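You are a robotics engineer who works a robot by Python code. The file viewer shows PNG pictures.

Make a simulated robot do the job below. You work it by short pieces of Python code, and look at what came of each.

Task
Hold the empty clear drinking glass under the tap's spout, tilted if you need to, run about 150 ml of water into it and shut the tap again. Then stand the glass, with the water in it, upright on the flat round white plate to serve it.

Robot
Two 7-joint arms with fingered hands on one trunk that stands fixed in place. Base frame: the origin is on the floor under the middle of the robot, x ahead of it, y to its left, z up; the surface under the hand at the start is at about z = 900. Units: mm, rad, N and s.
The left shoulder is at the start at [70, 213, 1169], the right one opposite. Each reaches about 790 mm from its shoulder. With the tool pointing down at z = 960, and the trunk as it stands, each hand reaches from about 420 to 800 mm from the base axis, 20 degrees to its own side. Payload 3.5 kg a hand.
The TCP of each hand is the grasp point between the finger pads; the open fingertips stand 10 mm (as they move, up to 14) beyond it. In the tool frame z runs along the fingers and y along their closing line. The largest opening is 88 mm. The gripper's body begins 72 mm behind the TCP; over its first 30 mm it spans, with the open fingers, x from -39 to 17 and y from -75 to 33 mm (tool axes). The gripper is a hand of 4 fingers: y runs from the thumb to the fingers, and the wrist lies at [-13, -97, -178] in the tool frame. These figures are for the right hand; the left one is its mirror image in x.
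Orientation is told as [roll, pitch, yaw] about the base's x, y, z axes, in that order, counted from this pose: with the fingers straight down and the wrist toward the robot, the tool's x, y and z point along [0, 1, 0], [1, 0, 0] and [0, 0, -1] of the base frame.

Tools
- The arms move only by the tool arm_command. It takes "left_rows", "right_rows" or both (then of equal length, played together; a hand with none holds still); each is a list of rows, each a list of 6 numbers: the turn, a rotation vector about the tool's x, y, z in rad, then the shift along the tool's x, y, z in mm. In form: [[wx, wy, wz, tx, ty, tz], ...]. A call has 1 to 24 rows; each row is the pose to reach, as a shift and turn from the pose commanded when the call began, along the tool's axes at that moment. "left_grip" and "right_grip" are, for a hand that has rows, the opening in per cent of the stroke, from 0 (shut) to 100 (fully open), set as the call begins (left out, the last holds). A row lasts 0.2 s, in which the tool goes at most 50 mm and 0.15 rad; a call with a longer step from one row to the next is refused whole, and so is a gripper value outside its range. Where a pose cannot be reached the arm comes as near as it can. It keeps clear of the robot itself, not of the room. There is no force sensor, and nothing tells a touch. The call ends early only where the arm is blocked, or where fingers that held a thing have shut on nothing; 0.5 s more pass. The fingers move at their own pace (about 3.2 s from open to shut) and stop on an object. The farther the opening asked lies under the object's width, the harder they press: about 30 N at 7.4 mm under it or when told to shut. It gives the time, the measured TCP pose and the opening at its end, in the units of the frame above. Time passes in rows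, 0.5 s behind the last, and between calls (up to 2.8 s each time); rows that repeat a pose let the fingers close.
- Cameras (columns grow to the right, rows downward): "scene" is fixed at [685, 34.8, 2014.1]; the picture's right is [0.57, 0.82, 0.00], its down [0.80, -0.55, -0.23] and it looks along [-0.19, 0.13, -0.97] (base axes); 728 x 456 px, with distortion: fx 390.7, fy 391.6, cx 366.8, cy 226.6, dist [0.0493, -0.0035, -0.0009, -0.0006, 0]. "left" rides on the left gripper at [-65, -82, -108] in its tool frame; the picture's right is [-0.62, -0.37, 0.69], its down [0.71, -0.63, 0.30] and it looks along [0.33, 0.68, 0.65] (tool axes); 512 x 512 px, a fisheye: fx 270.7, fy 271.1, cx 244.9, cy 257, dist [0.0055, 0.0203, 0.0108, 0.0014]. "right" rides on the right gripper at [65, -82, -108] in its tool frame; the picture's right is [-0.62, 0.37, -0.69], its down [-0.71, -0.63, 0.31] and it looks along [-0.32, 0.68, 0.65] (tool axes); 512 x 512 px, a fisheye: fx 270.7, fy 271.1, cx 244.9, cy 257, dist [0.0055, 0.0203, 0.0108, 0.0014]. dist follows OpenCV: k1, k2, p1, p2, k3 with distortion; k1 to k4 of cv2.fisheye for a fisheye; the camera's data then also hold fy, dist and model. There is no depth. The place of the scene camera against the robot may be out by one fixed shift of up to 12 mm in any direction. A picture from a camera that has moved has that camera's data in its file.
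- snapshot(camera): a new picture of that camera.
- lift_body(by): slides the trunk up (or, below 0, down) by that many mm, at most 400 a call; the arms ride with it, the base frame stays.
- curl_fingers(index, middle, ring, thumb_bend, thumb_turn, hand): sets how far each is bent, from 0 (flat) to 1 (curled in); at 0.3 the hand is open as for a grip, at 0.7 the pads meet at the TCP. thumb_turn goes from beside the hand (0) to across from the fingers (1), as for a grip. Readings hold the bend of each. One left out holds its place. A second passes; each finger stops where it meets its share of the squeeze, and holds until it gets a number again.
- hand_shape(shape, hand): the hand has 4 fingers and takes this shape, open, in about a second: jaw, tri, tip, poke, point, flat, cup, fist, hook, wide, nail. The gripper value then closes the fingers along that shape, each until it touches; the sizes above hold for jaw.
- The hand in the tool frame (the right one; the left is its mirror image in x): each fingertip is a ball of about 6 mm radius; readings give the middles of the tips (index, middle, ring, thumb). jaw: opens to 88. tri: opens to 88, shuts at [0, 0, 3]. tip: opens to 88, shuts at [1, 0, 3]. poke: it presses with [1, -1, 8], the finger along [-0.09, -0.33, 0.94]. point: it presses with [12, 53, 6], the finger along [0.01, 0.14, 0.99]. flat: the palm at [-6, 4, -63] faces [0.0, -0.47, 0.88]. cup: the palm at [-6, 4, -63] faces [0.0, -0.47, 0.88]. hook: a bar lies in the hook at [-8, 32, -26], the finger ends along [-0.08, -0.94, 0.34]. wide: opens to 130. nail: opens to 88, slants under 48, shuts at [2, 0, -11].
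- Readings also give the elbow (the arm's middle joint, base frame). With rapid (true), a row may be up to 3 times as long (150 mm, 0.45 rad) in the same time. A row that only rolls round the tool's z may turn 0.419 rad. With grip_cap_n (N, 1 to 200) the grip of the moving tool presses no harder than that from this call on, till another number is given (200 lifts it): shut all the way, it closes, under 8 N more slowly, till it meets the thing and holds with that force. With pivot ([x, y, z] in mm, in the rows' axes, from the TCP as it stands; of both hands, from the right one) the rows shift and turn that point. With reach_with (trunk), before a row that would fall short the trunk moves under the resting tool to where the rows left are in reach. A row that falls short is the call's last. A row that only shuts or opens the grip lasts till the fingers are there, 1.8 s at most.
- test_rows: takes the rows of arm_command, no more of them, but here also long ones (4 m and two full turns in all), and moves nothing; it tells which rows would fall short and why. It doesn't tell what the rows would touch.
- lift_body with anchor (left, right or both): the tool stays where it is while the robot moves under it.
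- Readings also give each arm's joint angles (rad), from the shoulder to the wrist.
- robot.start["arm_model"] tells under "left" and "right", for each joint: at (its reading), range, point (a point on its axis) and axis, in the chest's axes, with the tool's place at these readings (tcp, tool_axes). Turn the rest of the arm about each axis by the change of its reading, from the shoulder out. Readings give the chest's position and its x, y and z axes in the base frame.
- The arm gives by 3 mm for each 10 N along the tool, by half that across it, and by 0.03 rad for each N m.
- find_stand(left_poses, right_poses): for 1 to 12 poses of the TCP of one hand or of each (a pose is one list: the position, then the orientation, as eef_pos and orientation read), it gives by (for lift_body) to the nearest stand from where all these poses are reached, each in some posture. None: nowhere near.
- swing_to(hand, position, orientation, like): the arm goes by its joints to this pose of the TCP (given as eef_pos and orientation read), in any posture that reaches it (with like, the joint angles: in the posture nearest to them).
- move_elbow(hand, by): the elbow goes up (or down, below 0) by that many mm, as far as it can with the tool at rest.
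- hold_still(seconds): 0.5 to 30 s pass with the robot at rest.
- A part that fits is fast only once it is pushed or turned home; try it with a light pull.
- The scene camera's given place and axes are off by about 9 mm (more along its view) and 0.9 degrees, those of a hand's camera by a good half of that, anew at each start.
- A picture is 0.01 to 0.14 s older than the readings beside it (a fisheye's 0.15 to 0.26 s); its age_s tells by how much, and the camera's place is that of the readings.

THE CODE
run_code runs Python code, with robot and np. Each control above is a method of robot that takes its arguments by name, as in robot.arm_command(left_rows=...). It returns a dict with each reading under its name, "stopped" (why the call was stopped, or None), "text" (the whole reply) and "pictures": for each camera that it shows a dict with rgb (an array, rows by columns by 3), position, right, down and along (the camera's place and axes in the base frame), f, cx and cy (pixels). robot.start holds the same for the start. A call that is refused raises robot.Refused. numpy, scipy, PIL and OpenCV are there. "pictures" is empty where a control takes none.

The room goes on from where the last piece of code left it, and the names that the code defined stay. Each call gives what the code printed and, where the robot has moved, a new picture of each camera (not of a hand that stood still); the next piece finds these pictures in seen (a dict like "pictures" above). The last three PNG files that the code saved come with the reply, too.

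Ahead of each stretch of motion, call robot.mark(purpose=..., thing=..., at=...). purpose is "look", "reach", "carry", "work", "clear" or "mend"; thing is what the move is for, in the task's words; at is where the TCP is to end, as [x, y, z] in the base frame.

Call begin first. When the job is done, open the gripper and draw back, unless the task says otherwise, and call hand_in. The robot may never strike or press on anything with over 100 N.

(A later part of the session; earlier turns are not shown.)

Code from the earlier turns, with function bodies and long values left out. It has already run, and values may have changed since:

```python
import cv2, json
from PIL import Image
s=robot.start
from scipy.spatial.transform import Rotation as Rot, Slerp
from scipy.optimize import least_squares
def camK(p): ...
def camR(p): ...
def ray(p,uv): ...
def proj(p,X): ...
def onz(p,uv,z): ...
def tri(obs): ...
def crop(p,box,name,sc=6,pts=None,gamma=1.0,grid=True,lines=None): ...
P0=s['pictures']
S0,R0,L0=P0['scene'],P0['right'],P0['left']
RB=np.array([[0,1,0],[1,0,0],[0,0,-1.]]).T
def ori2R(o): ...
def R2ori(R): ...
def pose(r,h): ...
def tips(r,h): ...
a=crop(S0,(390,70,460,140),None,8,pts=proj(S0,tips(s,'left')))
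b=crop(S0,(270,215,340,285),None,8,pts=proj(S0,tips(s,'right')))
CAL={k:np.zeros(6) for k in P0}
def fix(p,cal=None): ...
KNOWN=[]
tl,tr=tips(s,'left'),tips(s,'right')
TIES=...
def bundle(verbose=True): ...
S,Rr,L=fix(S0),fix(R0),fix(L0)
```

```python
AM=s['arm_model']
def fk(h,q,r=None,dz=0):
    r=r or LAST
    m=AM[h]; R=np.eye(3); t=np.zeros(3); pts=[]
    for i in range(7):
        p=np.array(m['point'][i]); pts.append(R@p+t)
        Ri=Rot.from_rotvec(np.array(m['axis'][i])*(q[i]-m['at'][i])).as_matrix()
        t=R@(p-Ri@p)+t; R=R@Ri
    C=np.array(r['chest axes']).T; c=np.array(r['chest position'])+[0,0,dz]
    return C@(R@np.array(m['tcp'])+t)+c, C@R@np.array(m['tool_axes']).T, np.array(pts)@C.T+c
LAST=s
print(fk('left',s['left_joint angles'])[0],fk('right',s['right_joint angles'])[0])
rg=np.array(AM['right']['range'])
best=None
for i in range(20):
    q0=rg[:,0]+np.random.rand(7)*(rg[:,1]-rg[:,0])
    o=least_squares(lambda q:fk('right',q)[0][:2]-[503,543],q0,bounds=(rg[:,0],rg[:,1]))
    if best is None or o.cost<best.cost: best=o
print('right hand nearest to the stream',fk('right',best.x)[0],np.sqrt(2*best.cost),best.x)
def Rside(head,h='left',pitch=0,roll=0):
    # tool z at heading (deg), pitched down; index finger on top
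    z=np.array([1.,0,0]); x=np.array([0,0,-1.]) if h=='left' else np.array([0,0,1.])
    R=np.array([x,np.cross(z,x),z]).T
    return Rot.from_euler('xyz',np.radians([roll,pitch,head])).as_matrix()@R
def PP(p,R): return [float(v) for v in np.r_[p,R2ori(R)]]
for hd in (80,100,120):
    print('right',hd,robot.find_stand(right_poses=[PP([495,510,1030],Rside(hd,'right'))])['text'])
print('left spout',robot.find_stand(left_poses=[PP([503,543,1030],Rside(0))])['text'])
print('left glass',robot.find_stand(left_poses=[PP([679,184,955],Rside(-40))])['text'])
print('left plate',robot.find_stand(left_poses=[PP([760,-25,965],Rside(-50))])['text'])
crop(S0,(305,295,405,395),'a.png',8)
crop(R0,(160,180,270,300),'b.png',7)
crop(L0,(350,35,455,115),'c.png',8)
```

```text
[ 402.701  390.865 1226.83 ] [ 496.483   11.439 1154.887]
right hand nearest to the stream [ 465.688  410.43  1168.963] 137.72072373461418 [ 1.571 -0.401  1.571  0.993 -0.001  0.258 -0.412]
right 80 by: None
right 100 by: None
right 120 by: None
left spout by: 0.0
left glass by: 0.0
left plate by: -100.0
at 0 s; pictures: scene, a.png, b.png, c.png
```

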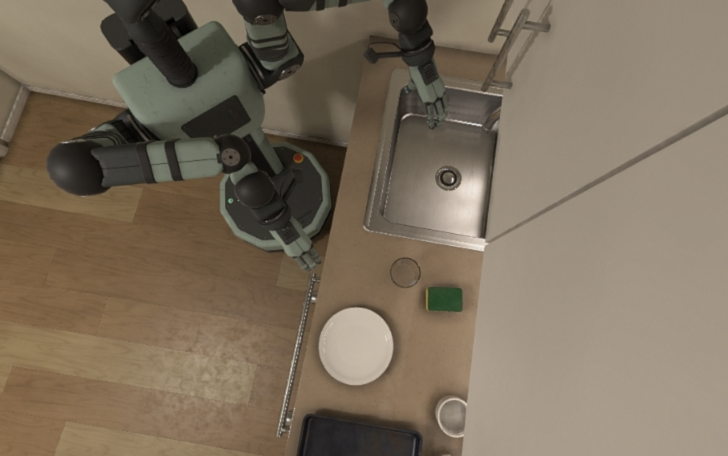

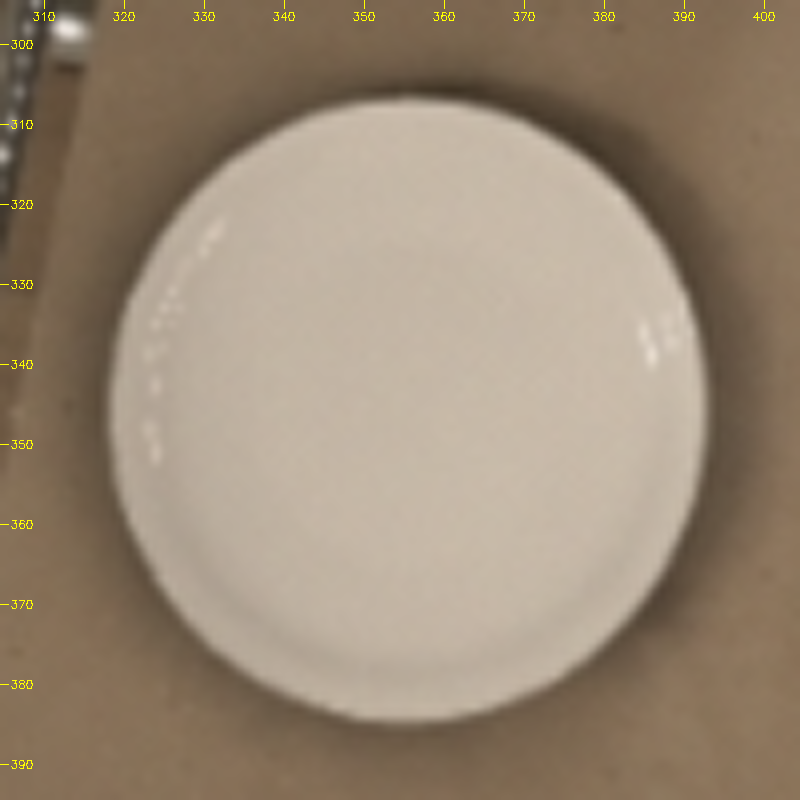

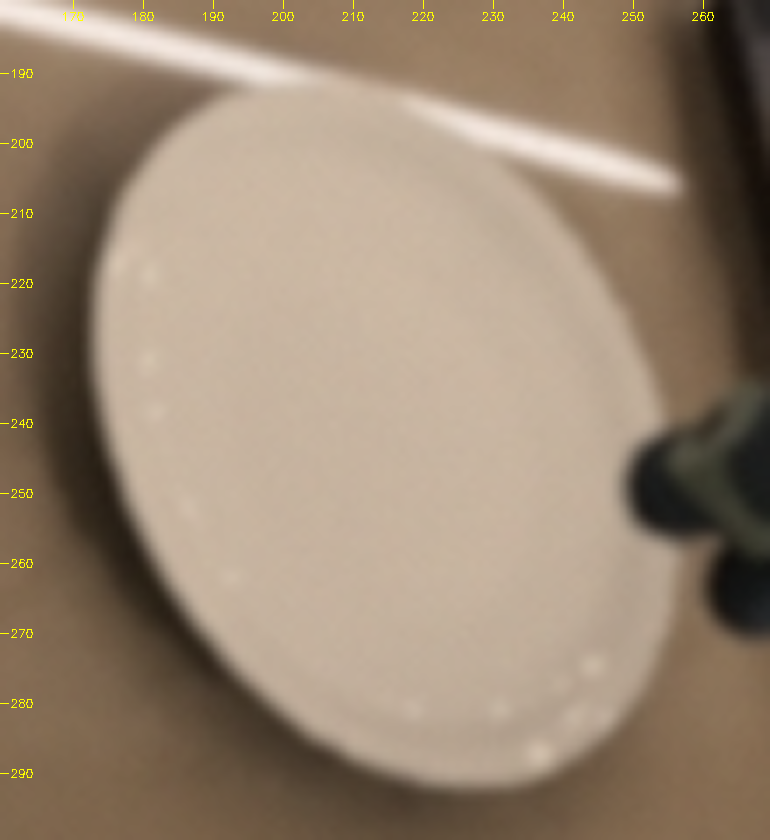

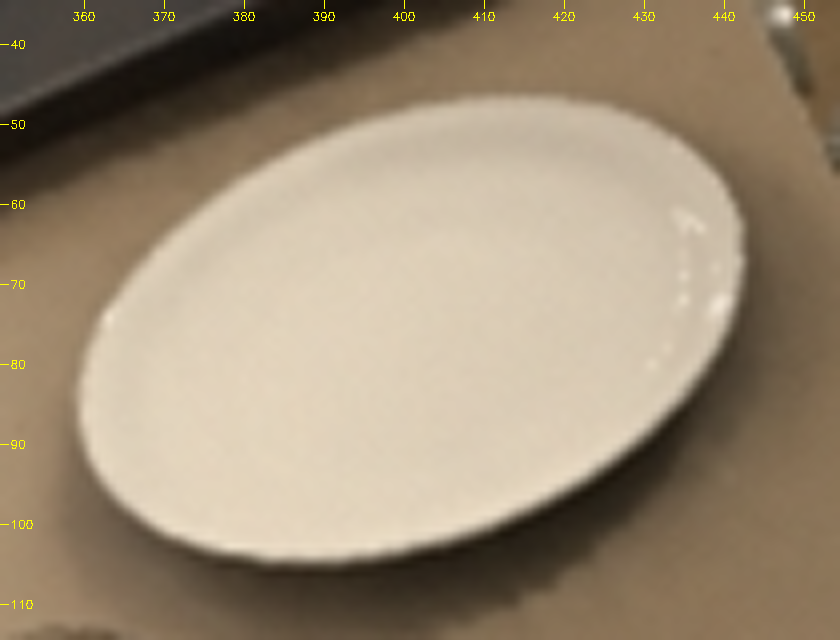

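```python
from scipy.ndimage import map_coordinates, gaussian_filter
def circ(c,r,n=60):
    t=np.linspace(0,2*np.pi,n,endpoint=False); return np.array(c)+np.c_[r*np.cos(t),r*np.sin(t),0*t]
def edgepts(p,c,r,mode,n=48,w=3.5,thr=3):
    g=gaussian_filter(p['rgb'].astype(float).mean(2),.6)
    uv=proj(fix(p),circ(c,r,n)); tg=np.roll(uv,-1,0)-np.roll(uv,1,0); nr=np.c_[tg[:,1],-tg[:,0]]; nr/=np.linalg.norm(nr,axis=1)[:,None]
    nr*=np.sign(((uv-uv.mean(0))*nr).sum(1))[:,None]
    ts=np.arange(-w,w+.01,.1); out=[]
    for a,b in zip(uv,nr):
        f=lambda o:map_coordinates(g,(a+np.outer(ts+o,b))[:,::-1].T,order=3)
        sc=(np.minimum(f(-2),f(2))-f(0)) if mode=='dark' else f(-.7)-f(.7)
        i=sc.argmax()
        if sc[i]>thr and 0<i<len(ts)-1: out.append(a+ts[i]*b)
    return np.array(out)
def cres(p,pts,c,r):
    C=proj(p,circ(c,r,240)); d=np.linalg.norm(pts[:,None]-C[None],axis=2); i=d.argmin(1)
    tg=C[(i+1)%240]-C[i-1]; tg/=np.linalg.norm(tg,axis=1)[:,None]; e=pts-C[i]
    return e[:,0]*tg[:,1]-e[:,1]*tg[:,0]
def fitc(obs,x0):
    o=least_squares(lambda x:np.concatenate([cres(fix(p),q,x[:3],x[3]) for p,q in obs]),x0,loss='soft_l1',f_scale=.4)
    return o.x,np.median(np.abs(o.fun))
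g=np.array([679,184,988,39.])
for it in range(2):
    GO=[(p,edgepts(p,g[:3],g[3],'dark')) for p in (S0,R0,L0)]; g,e=fitc(GO,g); print('glass',g,e)
pl=np.r_[tri([(S,(355.6,345.8)),(Rr,(214,241)),(L,(401,75.5))])[0],105]
for it in range(3):
    PO=[(p,edgepts(p,pl[:3],pl[3],'edge',w=5 if it==0 else 2.5)) for p in (S0,R0,L0)]; pl,e=fitc(PO,pl); print('plate',pl,e)
def gl(c,rt,rb,zb): return np.r_[circ(c,rt),circ([c[0],c[1],zb],rb)]
M=gl(g[:3],g[3],34,897)
a=crop(R0,(80,110,170,205),None,8,pts=proj(Rr,M)); b=crop(L0,(315,95,405,190),None,8,pts=proj(L,M))
Image.fromarray(np.hstack([a,b])).save('a.png')
```

```text
glass [679.334 183.725 989.791  38.453] 0.3558567305351779
glass [679.315 183.673 989.887  38.397] 0.37274340835665754
plate [760.183 -30.749 917.714 100.138] 0.34260988408098125
plate [760.168 -30.797 917.769 100.139] 0.28838002048668865
plate [760.161 -30.812 917.735 100.129] 0.2928101103341177
at 0 s; pictures: a.png
```

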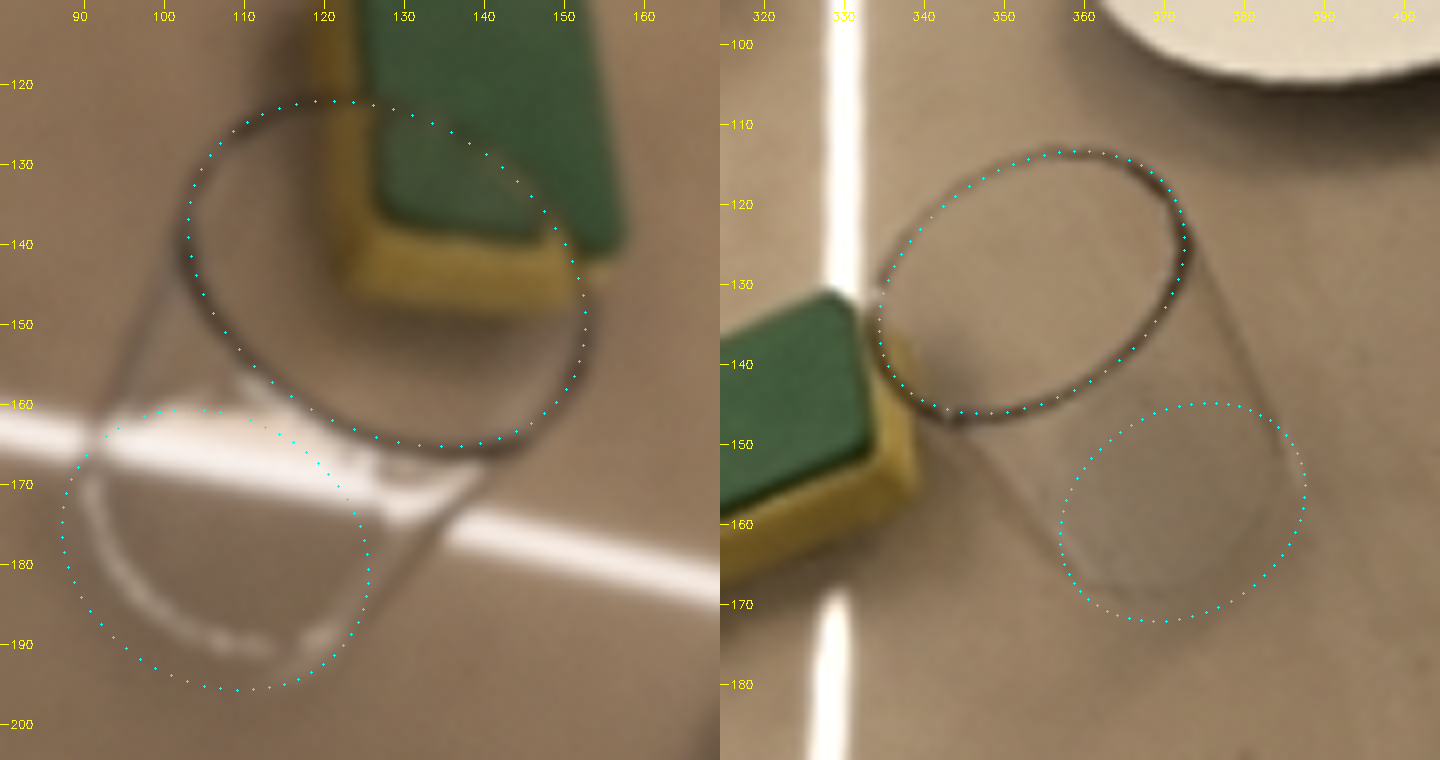

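```python
CT={}
for h in('left','right'):
    p,R=pose(s,h); CT[h]=(R.T@(P0[h]['position']-p),camR(P0[h])@R)
def vcam(h,p,R):
    q=dict(P0[h]); q['position']=np.array(p)+R@CT[h][0]; q['right'],q['down'],q['along']=CT[h][1]@R.T; return fix(q)
A_=np.array([.701,.713,0]);A_/=np.linalg.norm(A_);B_=np.array([-A_[1],A_[0],0]);Z_=np.array([0,0,1.])
def W(a,b,z): return a*A_+b*B_+z*Z_
def AB(X): return np.array(X)@np.array([A_,B_,Z_]).T
handpoly=np.array([(0,262),(25,262),(130,203),(165,210),(237,236),(225,262),(205,277),(222,312),(305,365),(300,390),(200,355),(130,322),(110,375),(80,405),(62,480),(0,511)],np.int32)
def tapmodel():
    t=np.linspace(0,np.pi,20)
    return np.array([W(935,20,z) for z in range(900,1130,10)]+[W(838+97*np.cos(a),20,1130+97*np.sin(a)) for a in t]+[W(741,20,1115)]+[W(935,b,950) for b in range(-45,20,8)]+[W(935,-40,z) for z in range(950,1060,8)])
def sinkmodel():
    return np.array([W(a,b,900) for a in np.linspace(479,975,30) for b in(-240,278)]+[W(a,b,900) for a in(479,975) for b in np.linspace(-240,278,30)])
def simview(p,R,extra=None,txt=''):
    c=vcam('left',p,R); im=np.full((512,512,3),200,np.uint8); cv2.fillPoly(im,[handpoly],(90,110,90))
    for X,col in((tapmodel(),(255,0,0)),(sinkmodel(),(0,0,0)),(M if extra is None else extra,(0,0,255))):
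        for u,v in proj(c,X): cv2.circle(im,(int(u),int(v)),2,col,-1)
    cv2.putText(im,txt,(5,20),0,.6,(0,0,0),2)
    return im
p0,Rs0=pose(s,'left')
ims=[]
for hd in(-30,10):
  R1=Rside(hd); sl=Slerp([0,1],Rot.from_matrix([Rs0,R1])); p1=np.array([540,300,1010])
  ims.append(np.hstack([simview(p0+(p1-p0)*f,sl(f).as_matrix(),txt=f'{hd} {f}') for f in(.35,.65,1)]))
Image.fromarray(np.vstack(ims)).save('a.png')
```

```text
at 0 s; pictures: a.png
```

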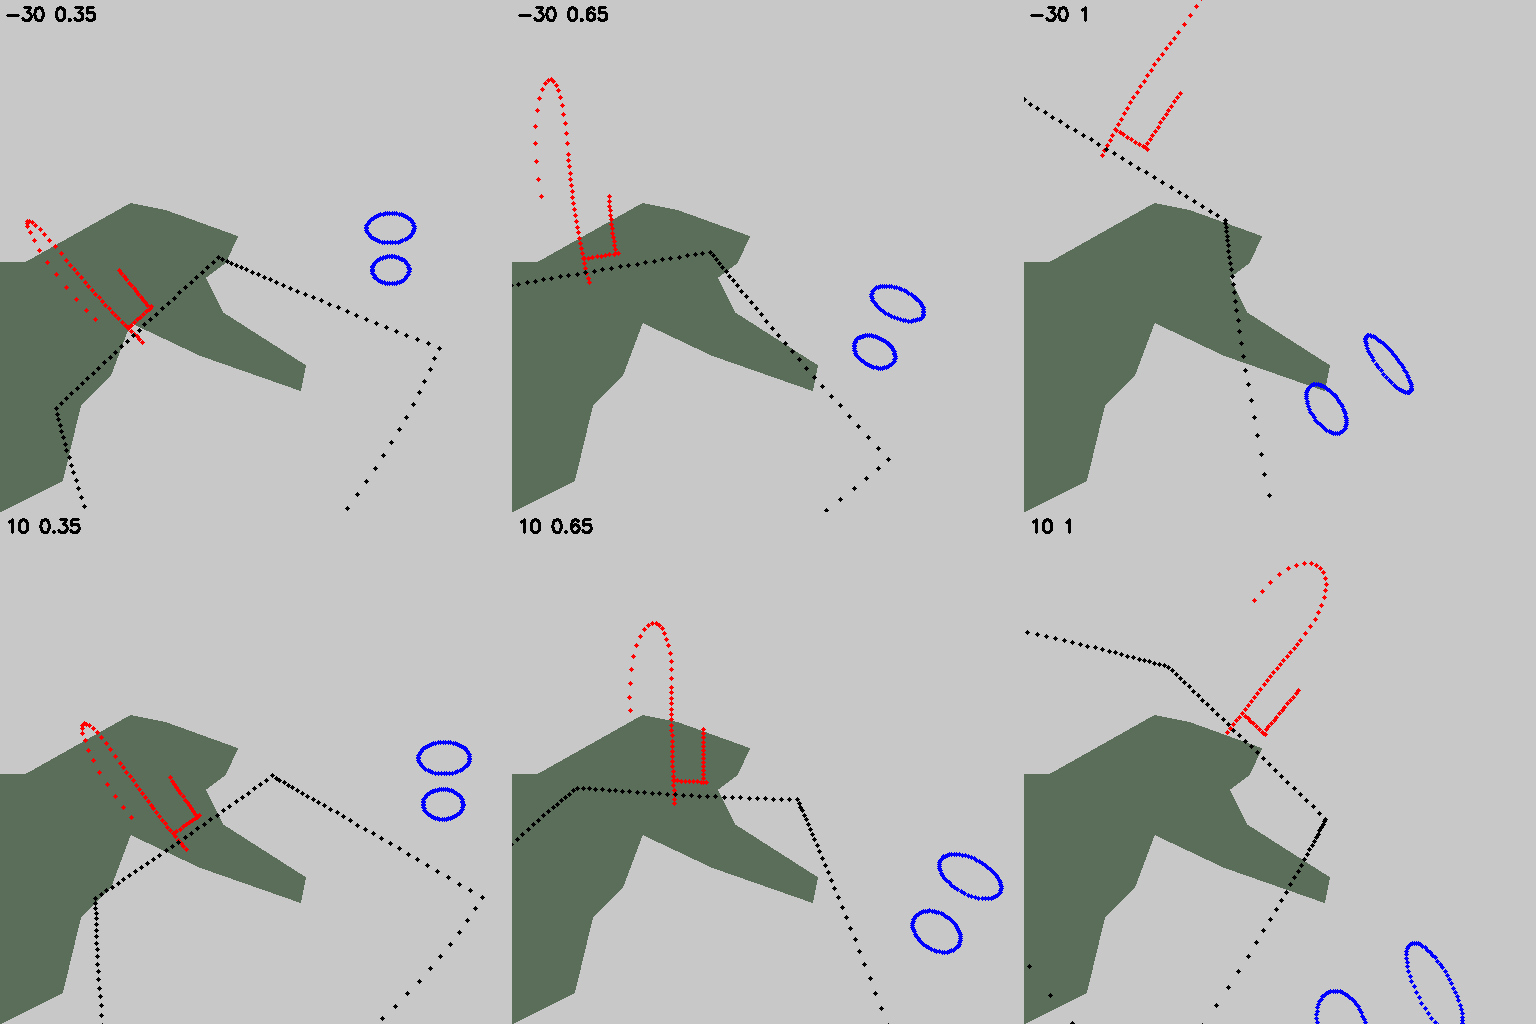

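```python
from scipy.interpolate import PchipInterpolator, CubicSpline
CMD={h:(pose(s,h)[0],ori2R([0,0,0])) for h in('left','right')}
def torows(h,poses):
    p,R=CMD[h]
    return [[float(v) for v in np.r_[Rot.from_matrix(R.T@Ri).as_rotvec(),R.T@(pi-p)]] for pi,Ri in poses]
def ease(n,ramp=.3):
    t=np.linspace(0,1,2001); v=np.clip(np.minimum(t,1-t)/ramp,0,1); v=.5-.5*np.cos(np.pi*v) if ramp>.45 else v
    c=np.cumsum(v); c/=c[-1]; return np.interp(np.arange(1,n+1)/n,t,c)
def path(h,wps,n,ramp=.3,start=None):
    W_=[start or CMD[h]]+[(np.array(p,float),R) for p,R in wps]
    d=[0]
    for (a,Ra),(b,Rb) in zip(W_[:-1],W_[1:]): d.append(d[-1]+max(np.hypot(np.linalg.norm(a-b),200*Rot.from_matrix(Ra.T@Rb).magnitude()),1e-3))
    d=np.array(d)/d[-1]; R0_=W_[0][1]
    Y=np.array([np.r_[p,Rot.from_matrix(R@R0_.T).as_rotvec()] for p,R in W_])
    f=PchipInterpolator(d,Y)
    return [(y[:3],Rot.from_rotvec(y[3:]).as_matrix()@R0_) for y in f(ease(n,ramp))]
LOG=[]
def note(r,show=True):
    global LAST
    LAST=r; LOG.append(r)
    for k,p in r['pictures'].items(): p['name']=k
    if show:
        print('t',r['clock'],'stopped',r['stopped'],'chest',r['chest position'])
        for h in('left','right'):
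            p,R=pose(r,h); print(h,p,'err',p-CMD[h][0],np.degrees(Rot.from_matrix(R@CMD[h][1].T).as_rotvec()),'gap',r[h+'_finger_gap'],r[h+'_bend'],'q',r[h+'_joint angles'],'elbow',r[h+'_elbow'])
    return r
def go(left=None,right=None,show=True,**kw):
    a={}
    if left: a['left_rows']=torows('left',left)
    if right: a['right_rows']=torows('right',right)
    r=robot.arm_command(**a,**kw)
    if left: CMD['left']=left[-1]
    if right: CMD['right']=right[-1]
    if r['stopped']: print('STOPPED',r['text'])
    return note(r,show)
def test(left=None,right=None):
    a={}
    if left: a['left_rows']=torows('left',left)
    if right: a['right_rows']=torows('right',right)
    return robot.test_rows(**a)['text']
def steps(h,ps):
    W_=[CMD[h]]+ps
    return max(np.linalg.norm(a[0]-b[0]) for a,b in zip(W_,W_[1:])),max(Rot.from_matrix(a[1].T@b[1]).magnitude() for a,b in zip(W_,W_[1:]))
def ik(h,p,R,q0,dz=0,w=.5):
    rg=np.array(AM[h]['range']); q0=np.clip(q0,rg[:,0]+.021,rg[:,1]-.021)
    def f(q):
        a,Ra,_=fk(h,q,dz=dz); return np.r_[a-p,300*Rot.from_matrix(Ra@R.T).as_rotvec(),w*(q-q0)]
    o=least_squares(f,q0,bounds=(rg[:,0]+.02,rg[:,1]-.02),max_nfev=60)
    return o.x,np.linalg.norm(o.fun[:6])
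def simik(h,ps,q=None,dz=0,every=3):
    q=np.array(LAST[h+'_joint angles']) if q is None else q
    for i,(p,R) in enumerate(ps):
        q,e=ik(h,p,R,q,dz)
        if i%every==every-1 or i==len(ps)-1:
            J=fk(h,q,dz=dz)[2]; print(i,p.round(),q.round(2),round(e,1),'elbow',J[3].round(),'ab',AB(J[3])[:2].round(),'wrist',J[5].round())
    return q
ps=path('left',[([500,315,1040],Rside(-15))],17,.25)
print(steps('left',ps)); print(test(ps)); q=simik('left',ps)
```

```text
(np.float64(17.311044137629278), 0.15297576562404178)
left hand would fall short: row 14 (row 14: joint 5 at its end (1 is at the shoulder); short by 13.0 mm and 0.105 rad; another posture of the arm reaches the last pose; with reach_with the robot looks for a place from which the rows are in reach)
left fingertips at the last pose, as now bent (base frame): [[512.0, 360.0, 1047.0], [513.0, 360.0, 1033.0], [511.0, 361.0, 1019.0], [486.0, 264.0, 1042.0]]
2 [ 414.  385. 1209.] [ 2.85 -0.15 -1.2   1.94 -1.15 -0.41 -0.05] 0.0 elbow [ 166.  196. 1449.] ab [256.  19.] wrist [ 301.  408. 1376.]
5 [ 435.  368. 1169.] [ 2.84 -0.07 -1.14  2.19 -1.12 -0.04  0.01] 0.0 elbow [ 170.  221. 1448.] ab [277.  33.] wrist [ 282.  404. 1296.]
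8 [ 457.  350. 1125.] [ 2.75  0.15 -1.    2.41 -1.19  0.45 -0.03] 0.0 elbow [ 194.  282. 1430.] ab [337.  59.] wrist [ 271.  378. 1202.]
11 [ 479.  332. 1082.] [ 2.53  0.83 -0.48  2.48 -1.45  0.93 -0.64] 0.0 elbow [ 201.  441. 1309.] ab [455. 166.] wrist [ 278.  329. 1107.]
14 [ 497.  318. 1047.] [ 0.3   1.05  2.17  2.36 -1.45  0.8  -1.52] 0.0 elbow [ 136.  458. 1013.] ab [422. 224.] wrist [ 298.  278. 1039.]
16 [ 500.  315. 1040.] [ 0.24  0.93  2.26  2.33 -1.45  0.75 -1.56] 0.0 elbow [134. 437. 984.] ab [406. 211.] wrist [ 303.  267. 1027.]
at 0 s; pictures: scene
```

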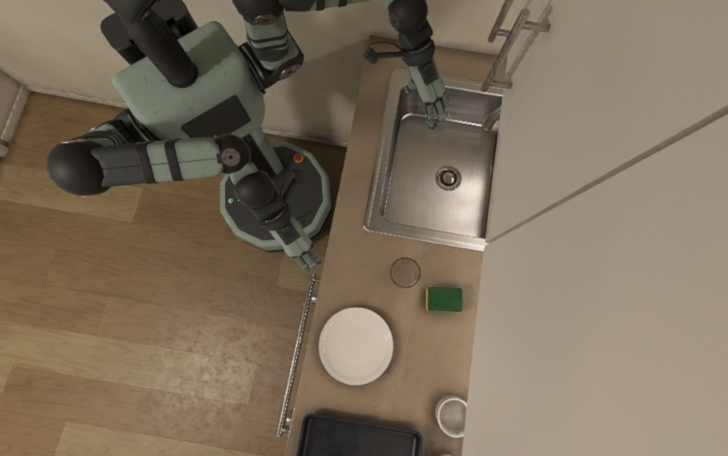

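```python
def sols(h,p,R,dz=0,n=60,seed=0):
    rs=np.random.RandomState(seed); rg=np.array(AM[h]['range']); out=[]
    for i in range(n):
        q0=rg[:,0]+rs.rand(7)*(rg[:,1]-rg[:,0]); q,e=ik(h,np.array(p,float),R,q0,dz,w=.2)
        if e<1:
            J=fk(h,q,dz=dz)[2]; u=J[5]-J[1]; u/=np.linalg.norm(u); d=-Z_+u*u[2]; d/=np.linalg.norm(d); l=np.cross(u,d)*(1 if h=='left' else -1); e_=J[3]-J[1]
            out.append((np.degrees(np.arctan2(e_@l,e_@d)),q,J[3],np.minimum(q-rg[:,0],rg[:,1]-q).min()))
    out.sort(key=lambda a:a[0]); return out
def show(name,p,R,dz=0,h='left',n=40):
    print(name,p,dz); last=-999
    for sw,q,E,m in sols(h,p,R,dz,n):
        if sw-last>12: print('   sw %4.0f'%sw,q.round(2),'elbow',E.round(),'ab',AB(E)[:2].round(),'margin %.2f'%m); last=sw
import time; t=time.time()
show('look',[520,315,1040],Rside(-15))
show('look',[540,300,1030],Rside(-30))
show('glass-40',[679,184,955],Rside(-40))
show('glass-60',[679,184,955],Rside(-60))
show('glass-80',[679,184,955],Rside(-80))
show('spout0',[503,543,1030],Rside(0))
show('spout-30',[503,543,1030],Rside(-30))
show('lever',[680,600,1030],Rside(-5))
show('plate',[760,-31,965],Rside(-58),-100)
print(time.time()-t)
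```

```text
6] elbow [123. 173. 880.] ab [210.  33.] margin 0.02
   sw   77 [ 0.22  1.16  2.35  2.17 -0.82  0.66 -0.85] elbow [ 121.  477. 1039.] ab [424. 248.] margin 0.21
   sw  101 [ 1.22  1.24  1.12  2.15 -1.17  0.75 -0.71] elbow [ 179.  486. 1116.] ab [472. 213.] margin 0.30
   sw  115 [ 1.64  1.11  0.56  2.13 -1.38  0.82 -0.63] elbow [ 216.  472. 1154.] ab [489. 177.] margin 0.09
   sw  168 [2.01 0.49 0.3  2.12 1.45 1.75 2.53] elbow [ 322.  346. 1257.] ab [472.  13.] margin 0.02
glass-40 [679, 184, 955] 0
   sw -153 [ 1.74 -0.27 -0.24  1.48  0.51  1.22  2.34] elbow [ 357.  141. 1189.] ab [ 351. -155.] margin 0.13
   sw  -34 [ 0.44 -0.38 -2.54  1.48  0.47  0.35 -2.01] elbow [211. 120. 926.] ab [233. -66.] margin 0.02
   sw   55 [ 0.59  0.6   2.22  1.48 -0.5   0.36 -0.82] elbow [228. 361. 965.] ab [417.  91.] margin 0.35
   sw   70 [ 0.79  0.69  1.86  1.46 -0.63  0.45 -0.61] elbow [ 250.  380. 1001.] ab [447.  88.] margin 0.70
   sw   87 [ 1.04  0.72  1.45  1.44 -0.75  0.57 -0.39] elbow [ 276.  387. 1044.] ab [470.  74.] margin 0.71
   sw  103 [ 1.27  0.68  1.07  1.43 -0.84  0.69 -0.18] elbow [ 300.  381. 1082.] ab [482.  53.] margin 0.63
   sw  119 [ 1.46  0.59  0.72  1.42 -0.88  0.83  0.04] elbow [ 322.  363. 1119.] ab [485.  25.] margin 0.59
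   sw  134 [ 1.6   0.47  0.45  1.42 -0.87  0.96  0.28] elbow [ 339.  338. 1150.] ab [479.  -5.] margin 0.59
   sw  160 [ 1.75  0.23  0.1   1.45 -0.7   1.15  0.78] elbow [ 359.  281. 1191.] ab [451. -59.] margin 0.64
   sw  179 [ 1.81  0.03 -0.07  1.5  -0.3   1.25  1.34] elbow [ 364.  224. 1211.] ab [ 415. -102.] margin 0.43
glass-60 [679, 184, 955] 0
   sw -127 [ 1.54 -0.35 -0.82  1.34 -0.1   1.4   2.28] elbow [ 354.  134. 1142.] ab [ 344. -159.] margin 0.05
   sw  -70 [ 0.97 -0.38 -1.55  1.15  1.1   0.95 -2.42] elbow [ 305.  132. 1008.] ab [ 308. -125.] margin 0.02
   sw  -25 [ 0.61 -0.16 -2.36  1.2   0.97  0.44 -1.86] elbow [255. 188. 939.] ab [313. -51.] margin 0.21
   sw   59 [ 0.62  0.67  2.37  1.34 -0.07 -0.05 -0.69] elbow [229. 382. 982.] ab [432. 105.] margin 0.20
   sw   76 [ 0.83  0.77  1.92  1.33 -0.33 -0.01 -0.44] elbow [ 247.  401. 1021.] ab [459. 104.] margin 0.64
   sw   89 [ 1.03  0.79  1.55  1.31 -0.51  0.05 -0.25] elbow [ 265.  405. 1051.] ab [475.  94.] margin 0.95
   sw  101 [ 1.21  0.77  1.21  1.28 -0.67  0.13 -0.08] elbow [ 283.  400. 1079.] ab [484.  78.] margin 0.80
   sw  117 [ 1.4   0.68  0.82  1.24 -0.83  0.26  0.12] elbow [ 305.  385. 1108.] ab [489.  52.] margin 0.64
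   sw  137 [ 1.55  0.53  0.4   1.19 -0.98  0.46  0.37] elbow [ 330.  354. 1137.] ab [484.  13.] margin 0.48
glass-80 [679, 184, 955] 0
   sw -107 [ 1.32 -0.21 -1.22  0.96 -0.17  1.55  2.5 ] elbow [ 353.  180. 1085.] ab [ 376. -125.] margin 0.19
   sw  -84 [ 1.17 -0.16 -1.24  0.8   0.78  1.45 -2.91] elbow [ 338.  195. 1044.] ab [ 376. -105.] margin 0.09
   sw  -64 [ 1.07 -0.08 -1.4   0.64  1.02  1.28 -2.63] elbow [ 328.  220. 1022.] ab [386. -80.] margin 0.32
   sw   19 [ 0.93  0.18 -2.18  0.34  1.21  0.54 -2.15] elbow [ 310.  292. 1013.] ab [425. -17.] margin 0.25
   sw   40 [ 0.93  0.26 -2.55  0.34  1.21  0.22 -1.97] elbow [ 310.  305. 1019.] ab [435.  -7.] margin 0.02
   sw   68 [ 0.85  0.64  2.27  0.96  0.24 -0.57 -0.7 ] elbow [ 270.  373. 1017.] ab [455.  68.] margin 0.29
   sw   85 [ 1.03  0.7   1.71  0.95 -0.3  -0.56 -0.24] elbow [ 282.  382. 1046.] ab [470.  67.] margin 0.86
   sw  100 [ 1.2   0.64  1.18  0.82 -0.74 -0.44  0.18] elbow [ 302.  368. 1066.] ab [475.  43.] margin 0.73
spout0 [503, 543, 1030] 0
   sw -162 [ 2.12  0.41 -0.42  1.94  0.54  1.4   2.26] elbow [ 311.  343. 1285.] ab [463.  18.] margin 0.57
   sw -147 [ 1.92  0.29 -0.39  1.88  1.15  1.32  2.98] elbow [ 341.  311. 1241.] ab [461. -25.] margin 0.02
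   sw -129 [ 1.75  0.13 -0.55  1.87  1.25  1.2  -2.93] elbow [ 360.  269. 1198.] ab [444. -69.] margin 0.07
   sw -110 [ 1.57 -0.03 -0.77  1.87  1.19  1.06 -2.67] elbow [ 366.  226. 1147.] ab [ 417. -103.] margin 0.27
   sw  -92 [ 1.35 -0.16 -1.03  1.89  1.07  0.93 -2.46] elbow [ 355.  192. 1089.] ab [ 386. -118.] margin 0.24
   sw  -44 [ 0.68 -0.21 -1.78  1.94  0.64  0.67 -1.95] elbow [259. 180. 943.] ab [310. -59.] margin 0.19
   sw   -8 [ 0.22  0.04 -2.28  1.96  0.24  0.57 -1.58] elbow [153. 248. 886.] ab [284.  64.] margin 0.28
   sw   16 [-0.01  0.3  -2.55  1.96 -0.04  0.56 -1.33] elbow [ 91. 317. 892.] ab [290. 158.] margin 0.02
   sw   46 [ 2.9   2.45  0.32  1.95 -0.38  0.6  -1.02] elbow [ 45. 410. 947.] ab [324. 255.] margin 0.06
   sw  106 [-0.01  1.53  2.44  1.9  -0.99  0.86 -0.4 ] elbow [  92.  509. 1138.] ab [427. 291.] margin 0.12
   sw  141 [ 2.28  1.13 -0.29  1.87 -1.22  1.1   0.  ] elbow [ 178.  485. 1225.] ab [471. 213.] margin 0.25
spout-30 [503, 543, 1030] 0
   sw -120 [ 1.65  0.36 -0.71  1.58  1.14  1.83 -2.87] elbow [ 340.  338. 1168.] ab [479.  -6.] margin 0.13
   sw -106 [ 1.53  0.16 -1.15  1.7  -0.13  1.75  2.59] elbow [ 357.  288. 1145.] ab [455. -52.] margin 0.26
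   sw  -24 [ 0.6   0.29 -1.7   1.5   1.45  0.6  -1.39] elbow [228. 327. 945.] ab [394.  67.] margin 0.02
   sw   -7 [ 0.4   0.35 -1.9   1.55  1.25  0.41 -1.27] elbow [183. 341. 925.] ab [371. 108.] margin 0.22
   sw   47 [-0.24  0.74 -2.43  1.68  0.46  0.   -0.75] elbow [ 42. 428. 965.] ab [335. 270.] margin 0.14
   sw   64 [-0.46  0.93 -2.55  1.7   0.15 -0.04 -0.56] elbow [  19.  461. 1011.] ab [342. 309.] margin 0.02
   sw   97 [ 2.15  1.84  0.56  1.68 -0.43 -0.   -0.19] elbow [  30.  503. 1113.] ab [380. 331.] margin 0.72
   sw  109 [ 1.59  1.71  0.91  1.66 -0.64  0.06 -0.06] elbow [  53.  510. 1151.] ab [401. 320.] margin 0.82
   sw  122 [ 0.26  1.69  2.04  1.64 -0.83  0.13  0.07] elbow [  80.  511. 1181.] ab [421. 301.] margin 0.52
   sw  153 [ 2.33  1.14 -0.54  1.55 -1.26  0.42  0.34] elbow [ 166.  489. 1226.] ab [466. 224.] margin 0.21
lever [680, 600, 1030] 0
   sw -176 [ 1.83  0.57 -0.23  1.01 -0.07  0.79  1.61] elbow [ 314.  380. 1205.] ab [491.  43.] margin 0.97
   sw -160 [ 1.78  0.45 -0.42  1.01  0.05  0.79  1.93] elbow [ 331.  353. 1199.] ab [484.  11.] margin 0.85
   sw -103 [ 1.43  0.15 -1.1   0.98  0.36  0.62  2.98] elbow [ 354.  283. 1117.] ab [450. -54.] margin 0.02
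   sw  -84 [ 1.28  0.11 -1.36  0.97  0.39  0.53 -2.98] elbow [ 347.  276. 1081.] ab [440. -54.] margin 0.02
   sw  -72 [ 1.18  0.11 -1.55  0.97  0.38  0.47 -2.77] elbow [ 338.  276. 1058.] ab [434. -48.] margin 0.23
   sw   -6 [ 0.71  0.38 -2.55  1.01  0.12  0.23 -1.68] elbow [264. 338. 982.] ab [426.  48.] margin 0.02
   sw   71 [ 0.8   0.99  2.3   0.99 -0.32  0.35 -0.38] elbow [ 213.  449. 1057.] ab [470. 163.] margin 0.26
   sw   86 [ 1.    1.06  1.89  0.98 -0.36  0.41 -0.13] elbow [ 217.  458. 1085.] ab [479. 166.] margin 0.68
   sw  103 [ 1.28  1.08  1.37  0.97 -0.39  0.5   0.15] elbow [ 227.  461. 1116.] ab [488. 162.] margin 0.94
   sw  116 [ 1.5   1.04  0.97  0.98 -0.38  0.56  0.38] elbow [ 237.  458. 1140.] ab [493. 152.] margin 0.94
   sw  137 [ 1.72  0.93  0.48  0.98 -0.34  0.66  0.74] elbow [ 258.  444. 1172.] ab [498. 128.] margin 0.95
   sw  158 [ 1.83  0.78  0.11  1.   -0.24  0.74  1.11] elbow [ 282.  421. 1195.] ab [498.  94.] margin 0.96
plate [760, -31, 965] -100
   sw -166 [ 1.85 -0.38 -0.15  0.98 -0.05  0.72  1.79] elbow [ 343.  109. 1118.] ab [ 318. -168.] margin 0.02
   sw   36 [ 0.98  0.06  2.38  0.98 -0.07  0.27 -0.95] elbow [327. 211. 921.] ab [380. -85.] margin 0.18
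   sw   55 [ 1.1   0.15  2.04  0.98 -0.16  0.3  -0.63] elbow [340. 234. 948.] ab [406. -78.] margin 0.52
   sw   69 [ 1.21  0.19  1.79  0.97 -0.22  0.33 -0.4 ] elbow [349. 244. 971.] ab [418. -77.] margin 0.60
   sw   84 [ 1.33  0.21  1.53  0.97 -0.27  0.38 -0.15] elbow [356. 248. 998.] ab [427. -80.] margin 0.61
   sw   98 [ 1.45  0.2   1.27  0.96 -0.3   0.43  0.1 ] elbow [ 362.  245. 1026.] ab [429. -86.] margin 0.60
   sw  114 [ 1.57  0.15  0.99  0.96 -0.31  0.49  0.37] elbow [ 366.  235. 1054.] ab [424. -96.] margin 0.55
   sw  140 [ 1.74  0.02  0.58  0.97 -0.28  0.6   0.81] elbow [ 366.  204. 1094.] ab [ 402. -117.] margin 0.42
36.544315338134766
at 0 s; pictures: none, as the robot has not moved
```

```python
ims=[]
for p,hd,pt in (([540,300,1040],-30,0),([545,320,1050],-25,0),([530,330,1060],-30,0),([550,310,1050],-20,0)):
    ps=path('left',[(p,Rside(hd,pitch=pt))],18,.25)
    print(p,hd,steps('left',ps)); print(test(ps)); 
    ims.append(simview(*ps[-1],txt=str((p,hd))))
q=simik('left',ps)
Image.fromarray(np.vstack([np.hstack(ims[:2]),np.hstack(ims[2:])])).save('a.png')
```

```text
[540, 300, 1040] -30 (np.float64(18.1935139711186), 0.13507233940273938)
every row is in reach
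left fingertips at the last pose, as now bent (base frame): [[564.0, 339.0, 1047.0], [565.0, 340.0, 1033.0], [563.0, 341.0, 1019.0], [514.0, 254.0, 1042.0]]
[545, 320, 1050] -25 (np.float64(17.34685607359056), 0.13804855798147003)
every row is in reach
left fingertips at the last pose, as now bent (base frame): [[565.0, 361.0, 1057.0], [566.0, 362.0, 1043.0], [564.0, 363.0, 1029.0], [522.0, 272.0, 1052.0]]
[530, 330, 1060] -30 (np.float64(15.91911482260416), 0.13507233940273938)
every row is in reach
left fingertips at the last pose, as now bent (base frame): [[554.0, 369.0, 1067.0], [555.0, 370.0, 1053.0], [553.0, 371.0, 1039.0], [504.0, 284.0, 1062.0]]
[550, 310, 1050] -20 (np.float64(17.80545222519674), 0.14118741400090454)
every row is in reach
left fingertips at the last pose, as now bent (base frame): [[566.0, 353.0, 1057.0], [568.0, 354.0, 1043.0], [565.0, 355.0, 1029.0], [532.0, 260.0, 1052.0]]
2 [ 417.  385. 1212.] [ 2.84 -0.15 -1.19  1.9  -1.15 -0.43 -0.05] 0.0 elbow [ 168.  198. 1449.] ab [258.  19.] wrist [ 307.  408. 1380.]
5 [ 446.  369. 1176.] [ 2.82 -0.07 -1.12  2.09 -1.12 -0.1   0.06] 0.0 elbow [ 175.  221. 1446.] ab [280.  30.] wrist [ 300.  409. 1311.]
8 [ 478.  351. 1137.] [ 2.74  0.08 -0.98  2.27 -1.13  0.34  0.12] 0.0 elbow [ 200.  263. 1432.] ab [327.  42.] wrist [ 300.  390. 1225.]
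11 [ 510.  333. 1098.] [ 2.54  0.33 -0.7   2.33 -1.26  0.83  0.04] 0.0 elbow [ 243.  329. 1382.] ab [404.  57.] wrist [ 312.  351. 1137.]
14 [ 539.  316. 1063.] [ 1.98  1.02  0.26  2.22 -1.45  1.04 -0.71] 0.0 elbow [ 228.  463. 1207.] ab [490. 162.] wrist [ 337.  301. 1062.]
17 [ 550.  310. 1050.] [ 1.14  1.12  1.27  2.14 -1.45  0.95 -1.02] 0.0 elbow [ 207.  468. 1097.] ab [479. 180.] wrist [ 350.  280. 1037.]
at 0 s; pictures: scene, a.png
```

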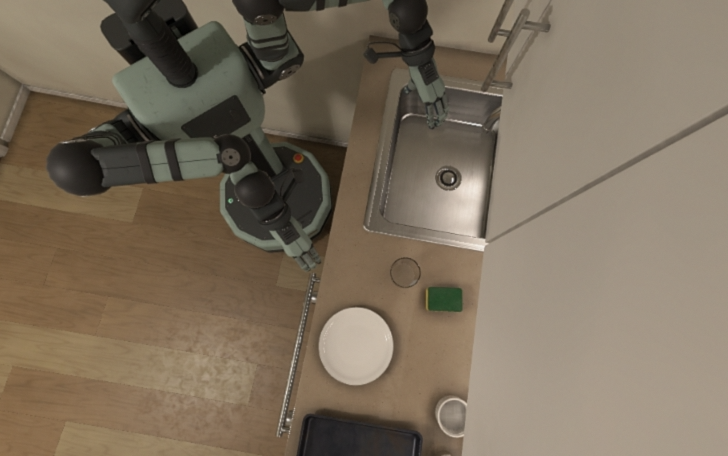

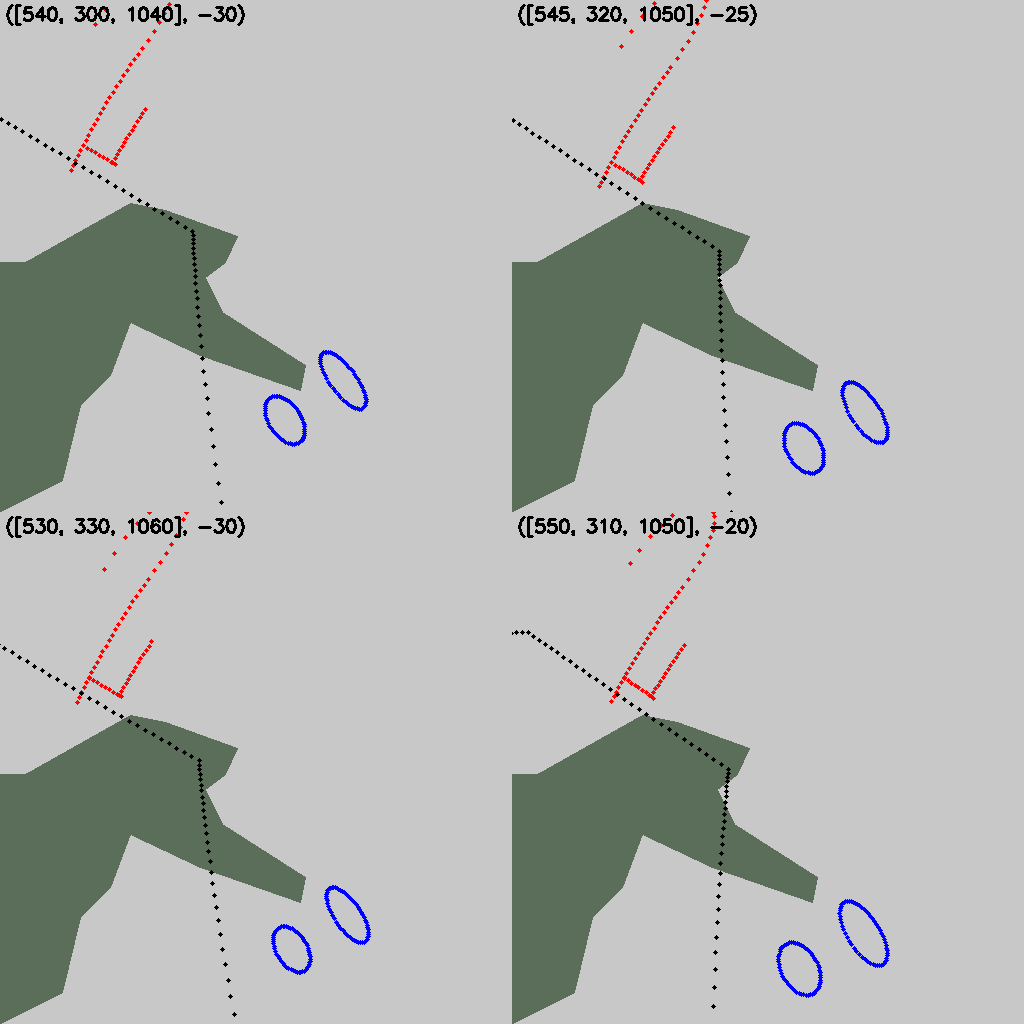

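```python
robot.mark(purpose='reach',thing='the empty clear drinking glass',at=[545,320,1050])
ps=path('left',[([545,320,1050],Rside(-25))],18,.25)
r=go(ps)
def snap(k):
    r=robot.snapshot(camera=k); p=r['pictures'][k]; p['name']=k; p['r']={a:b for a,b in r.items() if a!='pictures'}; return p
```

```text
t 4.9 stopped None chest [3.2, 3.4, 1168.9]
left [ 541.5  317.6 1051.6] err [-3.5 -2.4  1.6] [-0.189  0.138  0.203] gap 87.4 [0.3, 0.3, 0.3, 0.3, 0.97] q [1.766, 1.087, 0.456, 2.171, -1.478, 0.934, -0.695] elbow [221.1, 467.4, 1175.2]
right [ 498.8    9.5 1153.6] err [-1.  -0.4 -0.5] [-0.057  0.057  0.   ] gap 87.7 [0.3, 0.3, 0.3, 0.3, 0.97] q [2.541, 0.063, 1.134, 1.639, 1.134, -0.295, -0.002] elbow [247.7, -203.9, 1409.9]
at 5 s; pictures: scene, left
```

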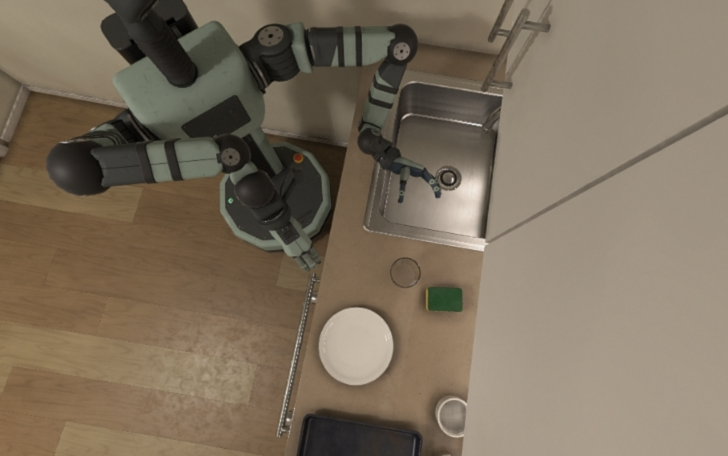

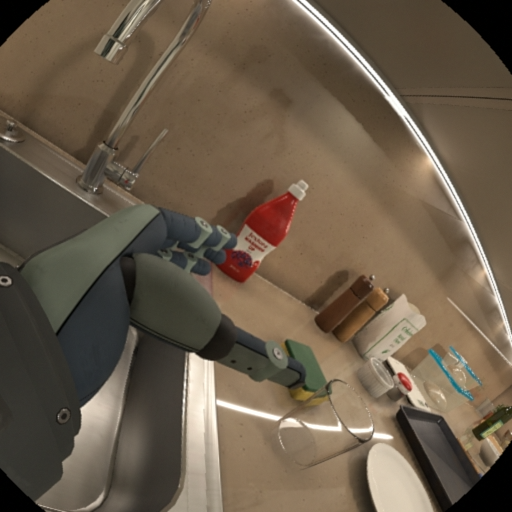

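```python
L1=snap('left'); S1=snap('scene'); R1=snap('right'); print(L1['r'].keys(),L1['position'],seen['left']['position'],r['pictures']['left']['position'])
def rect(p,target,fov=30,size=900,pts=None,up=(0,0,1),name=None,gamma=1):
    c=fix(p); a=np.array(target,float)-c['position']; a/=np.linalg.norm(a); rr=np.cross(a,up); rr/=np.linalg.norm(rr); d=np.cross(a,rr)
    f=size/2/np.tan(np.radians(fov/2)); u,v=np.meshgrid(np.arange(size)-size/2,np.arange(size)-size/2)
    D=a*f+u[...,None]*rr+v[...,None]*d; uv=proj(c,c['position']+D.reshape(-1,3)).reshape(size,size,2).astype(np.float32)
    im=cv2.remap(p['rgb'],uv[...,0],uv[...,1],cv2.INTER_CUBIC)
    if gamma!=1: im=(255*(im/255.)**gamma).astype(np.uint8)
    if pts is not None:
        for X in np.atleast_2d(pts):
            e=X-c['position']
            if e@a>1: cv2.circle(im,(int(round(size/2+f*(e@rr)/(e@a))),int(round(size/2+f*(e@d)/(e@a)))),1,(0,255,255),-1)
    if name: Image.fromarray(im).save(name)
    rect.uv=uv
    return im
crop(L1,(65,115,180,205),'a.png',10)
crop(L1,(80,0,220,90),'b.png',8)
rect(L1,W(900,0,1020),50,1000,name='c.png');
```

```text
Traceback (most recent call last):
  File "code13", line 2, in <module>
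    L1=snap('left'); S1=snap('scene'); R1=snap('right'); print(L1['r'].keys(),L1['position'],seen['left']['position'],r['pictures']['left']['position'])
                                                                                                                      ~~~~~~~~~~~~~^^^^^^^^
KeyError: 'left'
at 5 s; pictures: none, as the robot has not moved
```

```python
print(r['pictures'].keys(),L1['r'],L1['position'],seen['left']['position'])
def rect(p,target,fov=30,size=900,pts=None,up=(0,0,1),name=None,gamma=1):
    c=fix(p); a=np.array(target,float)-c['position']; a/=np.linalg.norm(a); rr=np.cross(a,up); rr/=np.linalg.norm(rr); d=np.cross(a,rr)
    f=size/2/np.tan(np.radians(fov/2)); u,v=np.meshgrid(np.arange(size)-size/2,np.arange(size)-size/2)
    D=a*f+u[...,None]*rr+v[...,None]*d; uv=proj(c,c['position']+D.reshape(-1,3)).reshape(size,size,2).astype(np.float32)
    im=cv2.remap(p['rgb'],uv[...,0],uv[...,1],cv2.INTER_CUBIC)
    if gamma!=1: im=(255*(im/255.)**gamma).astype(np.uint8)
    if pts is not None:
        for X in np.atleast_2d(pts):
            e=X-c['position']
            if e@a>1: cv2.circle(im,(int(round(size/2+f*(e@rr)/(e@a))),int(round(size/2+f*(e@d)/(e@a)))),1,(0,255,255),-1)
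    if name: Image.fromarray(im).save(name)
    rect.uv=uv
    return im
crop(L1,(65,115,180,205),'a.png',10)
crop(L1,(80,0,220,90),'b.png',8)
rect(L1,W(900,0,1020),50,1000,name='c.png');
```

```text
dict_keys([]) {'stopped': None, 'text': 'taken', 'taken': ''} [ 408.3  290.  1117.4] [ 408.3  290.  1117.4]
at 5 s; pictures: a.png, b.png, c.png
```

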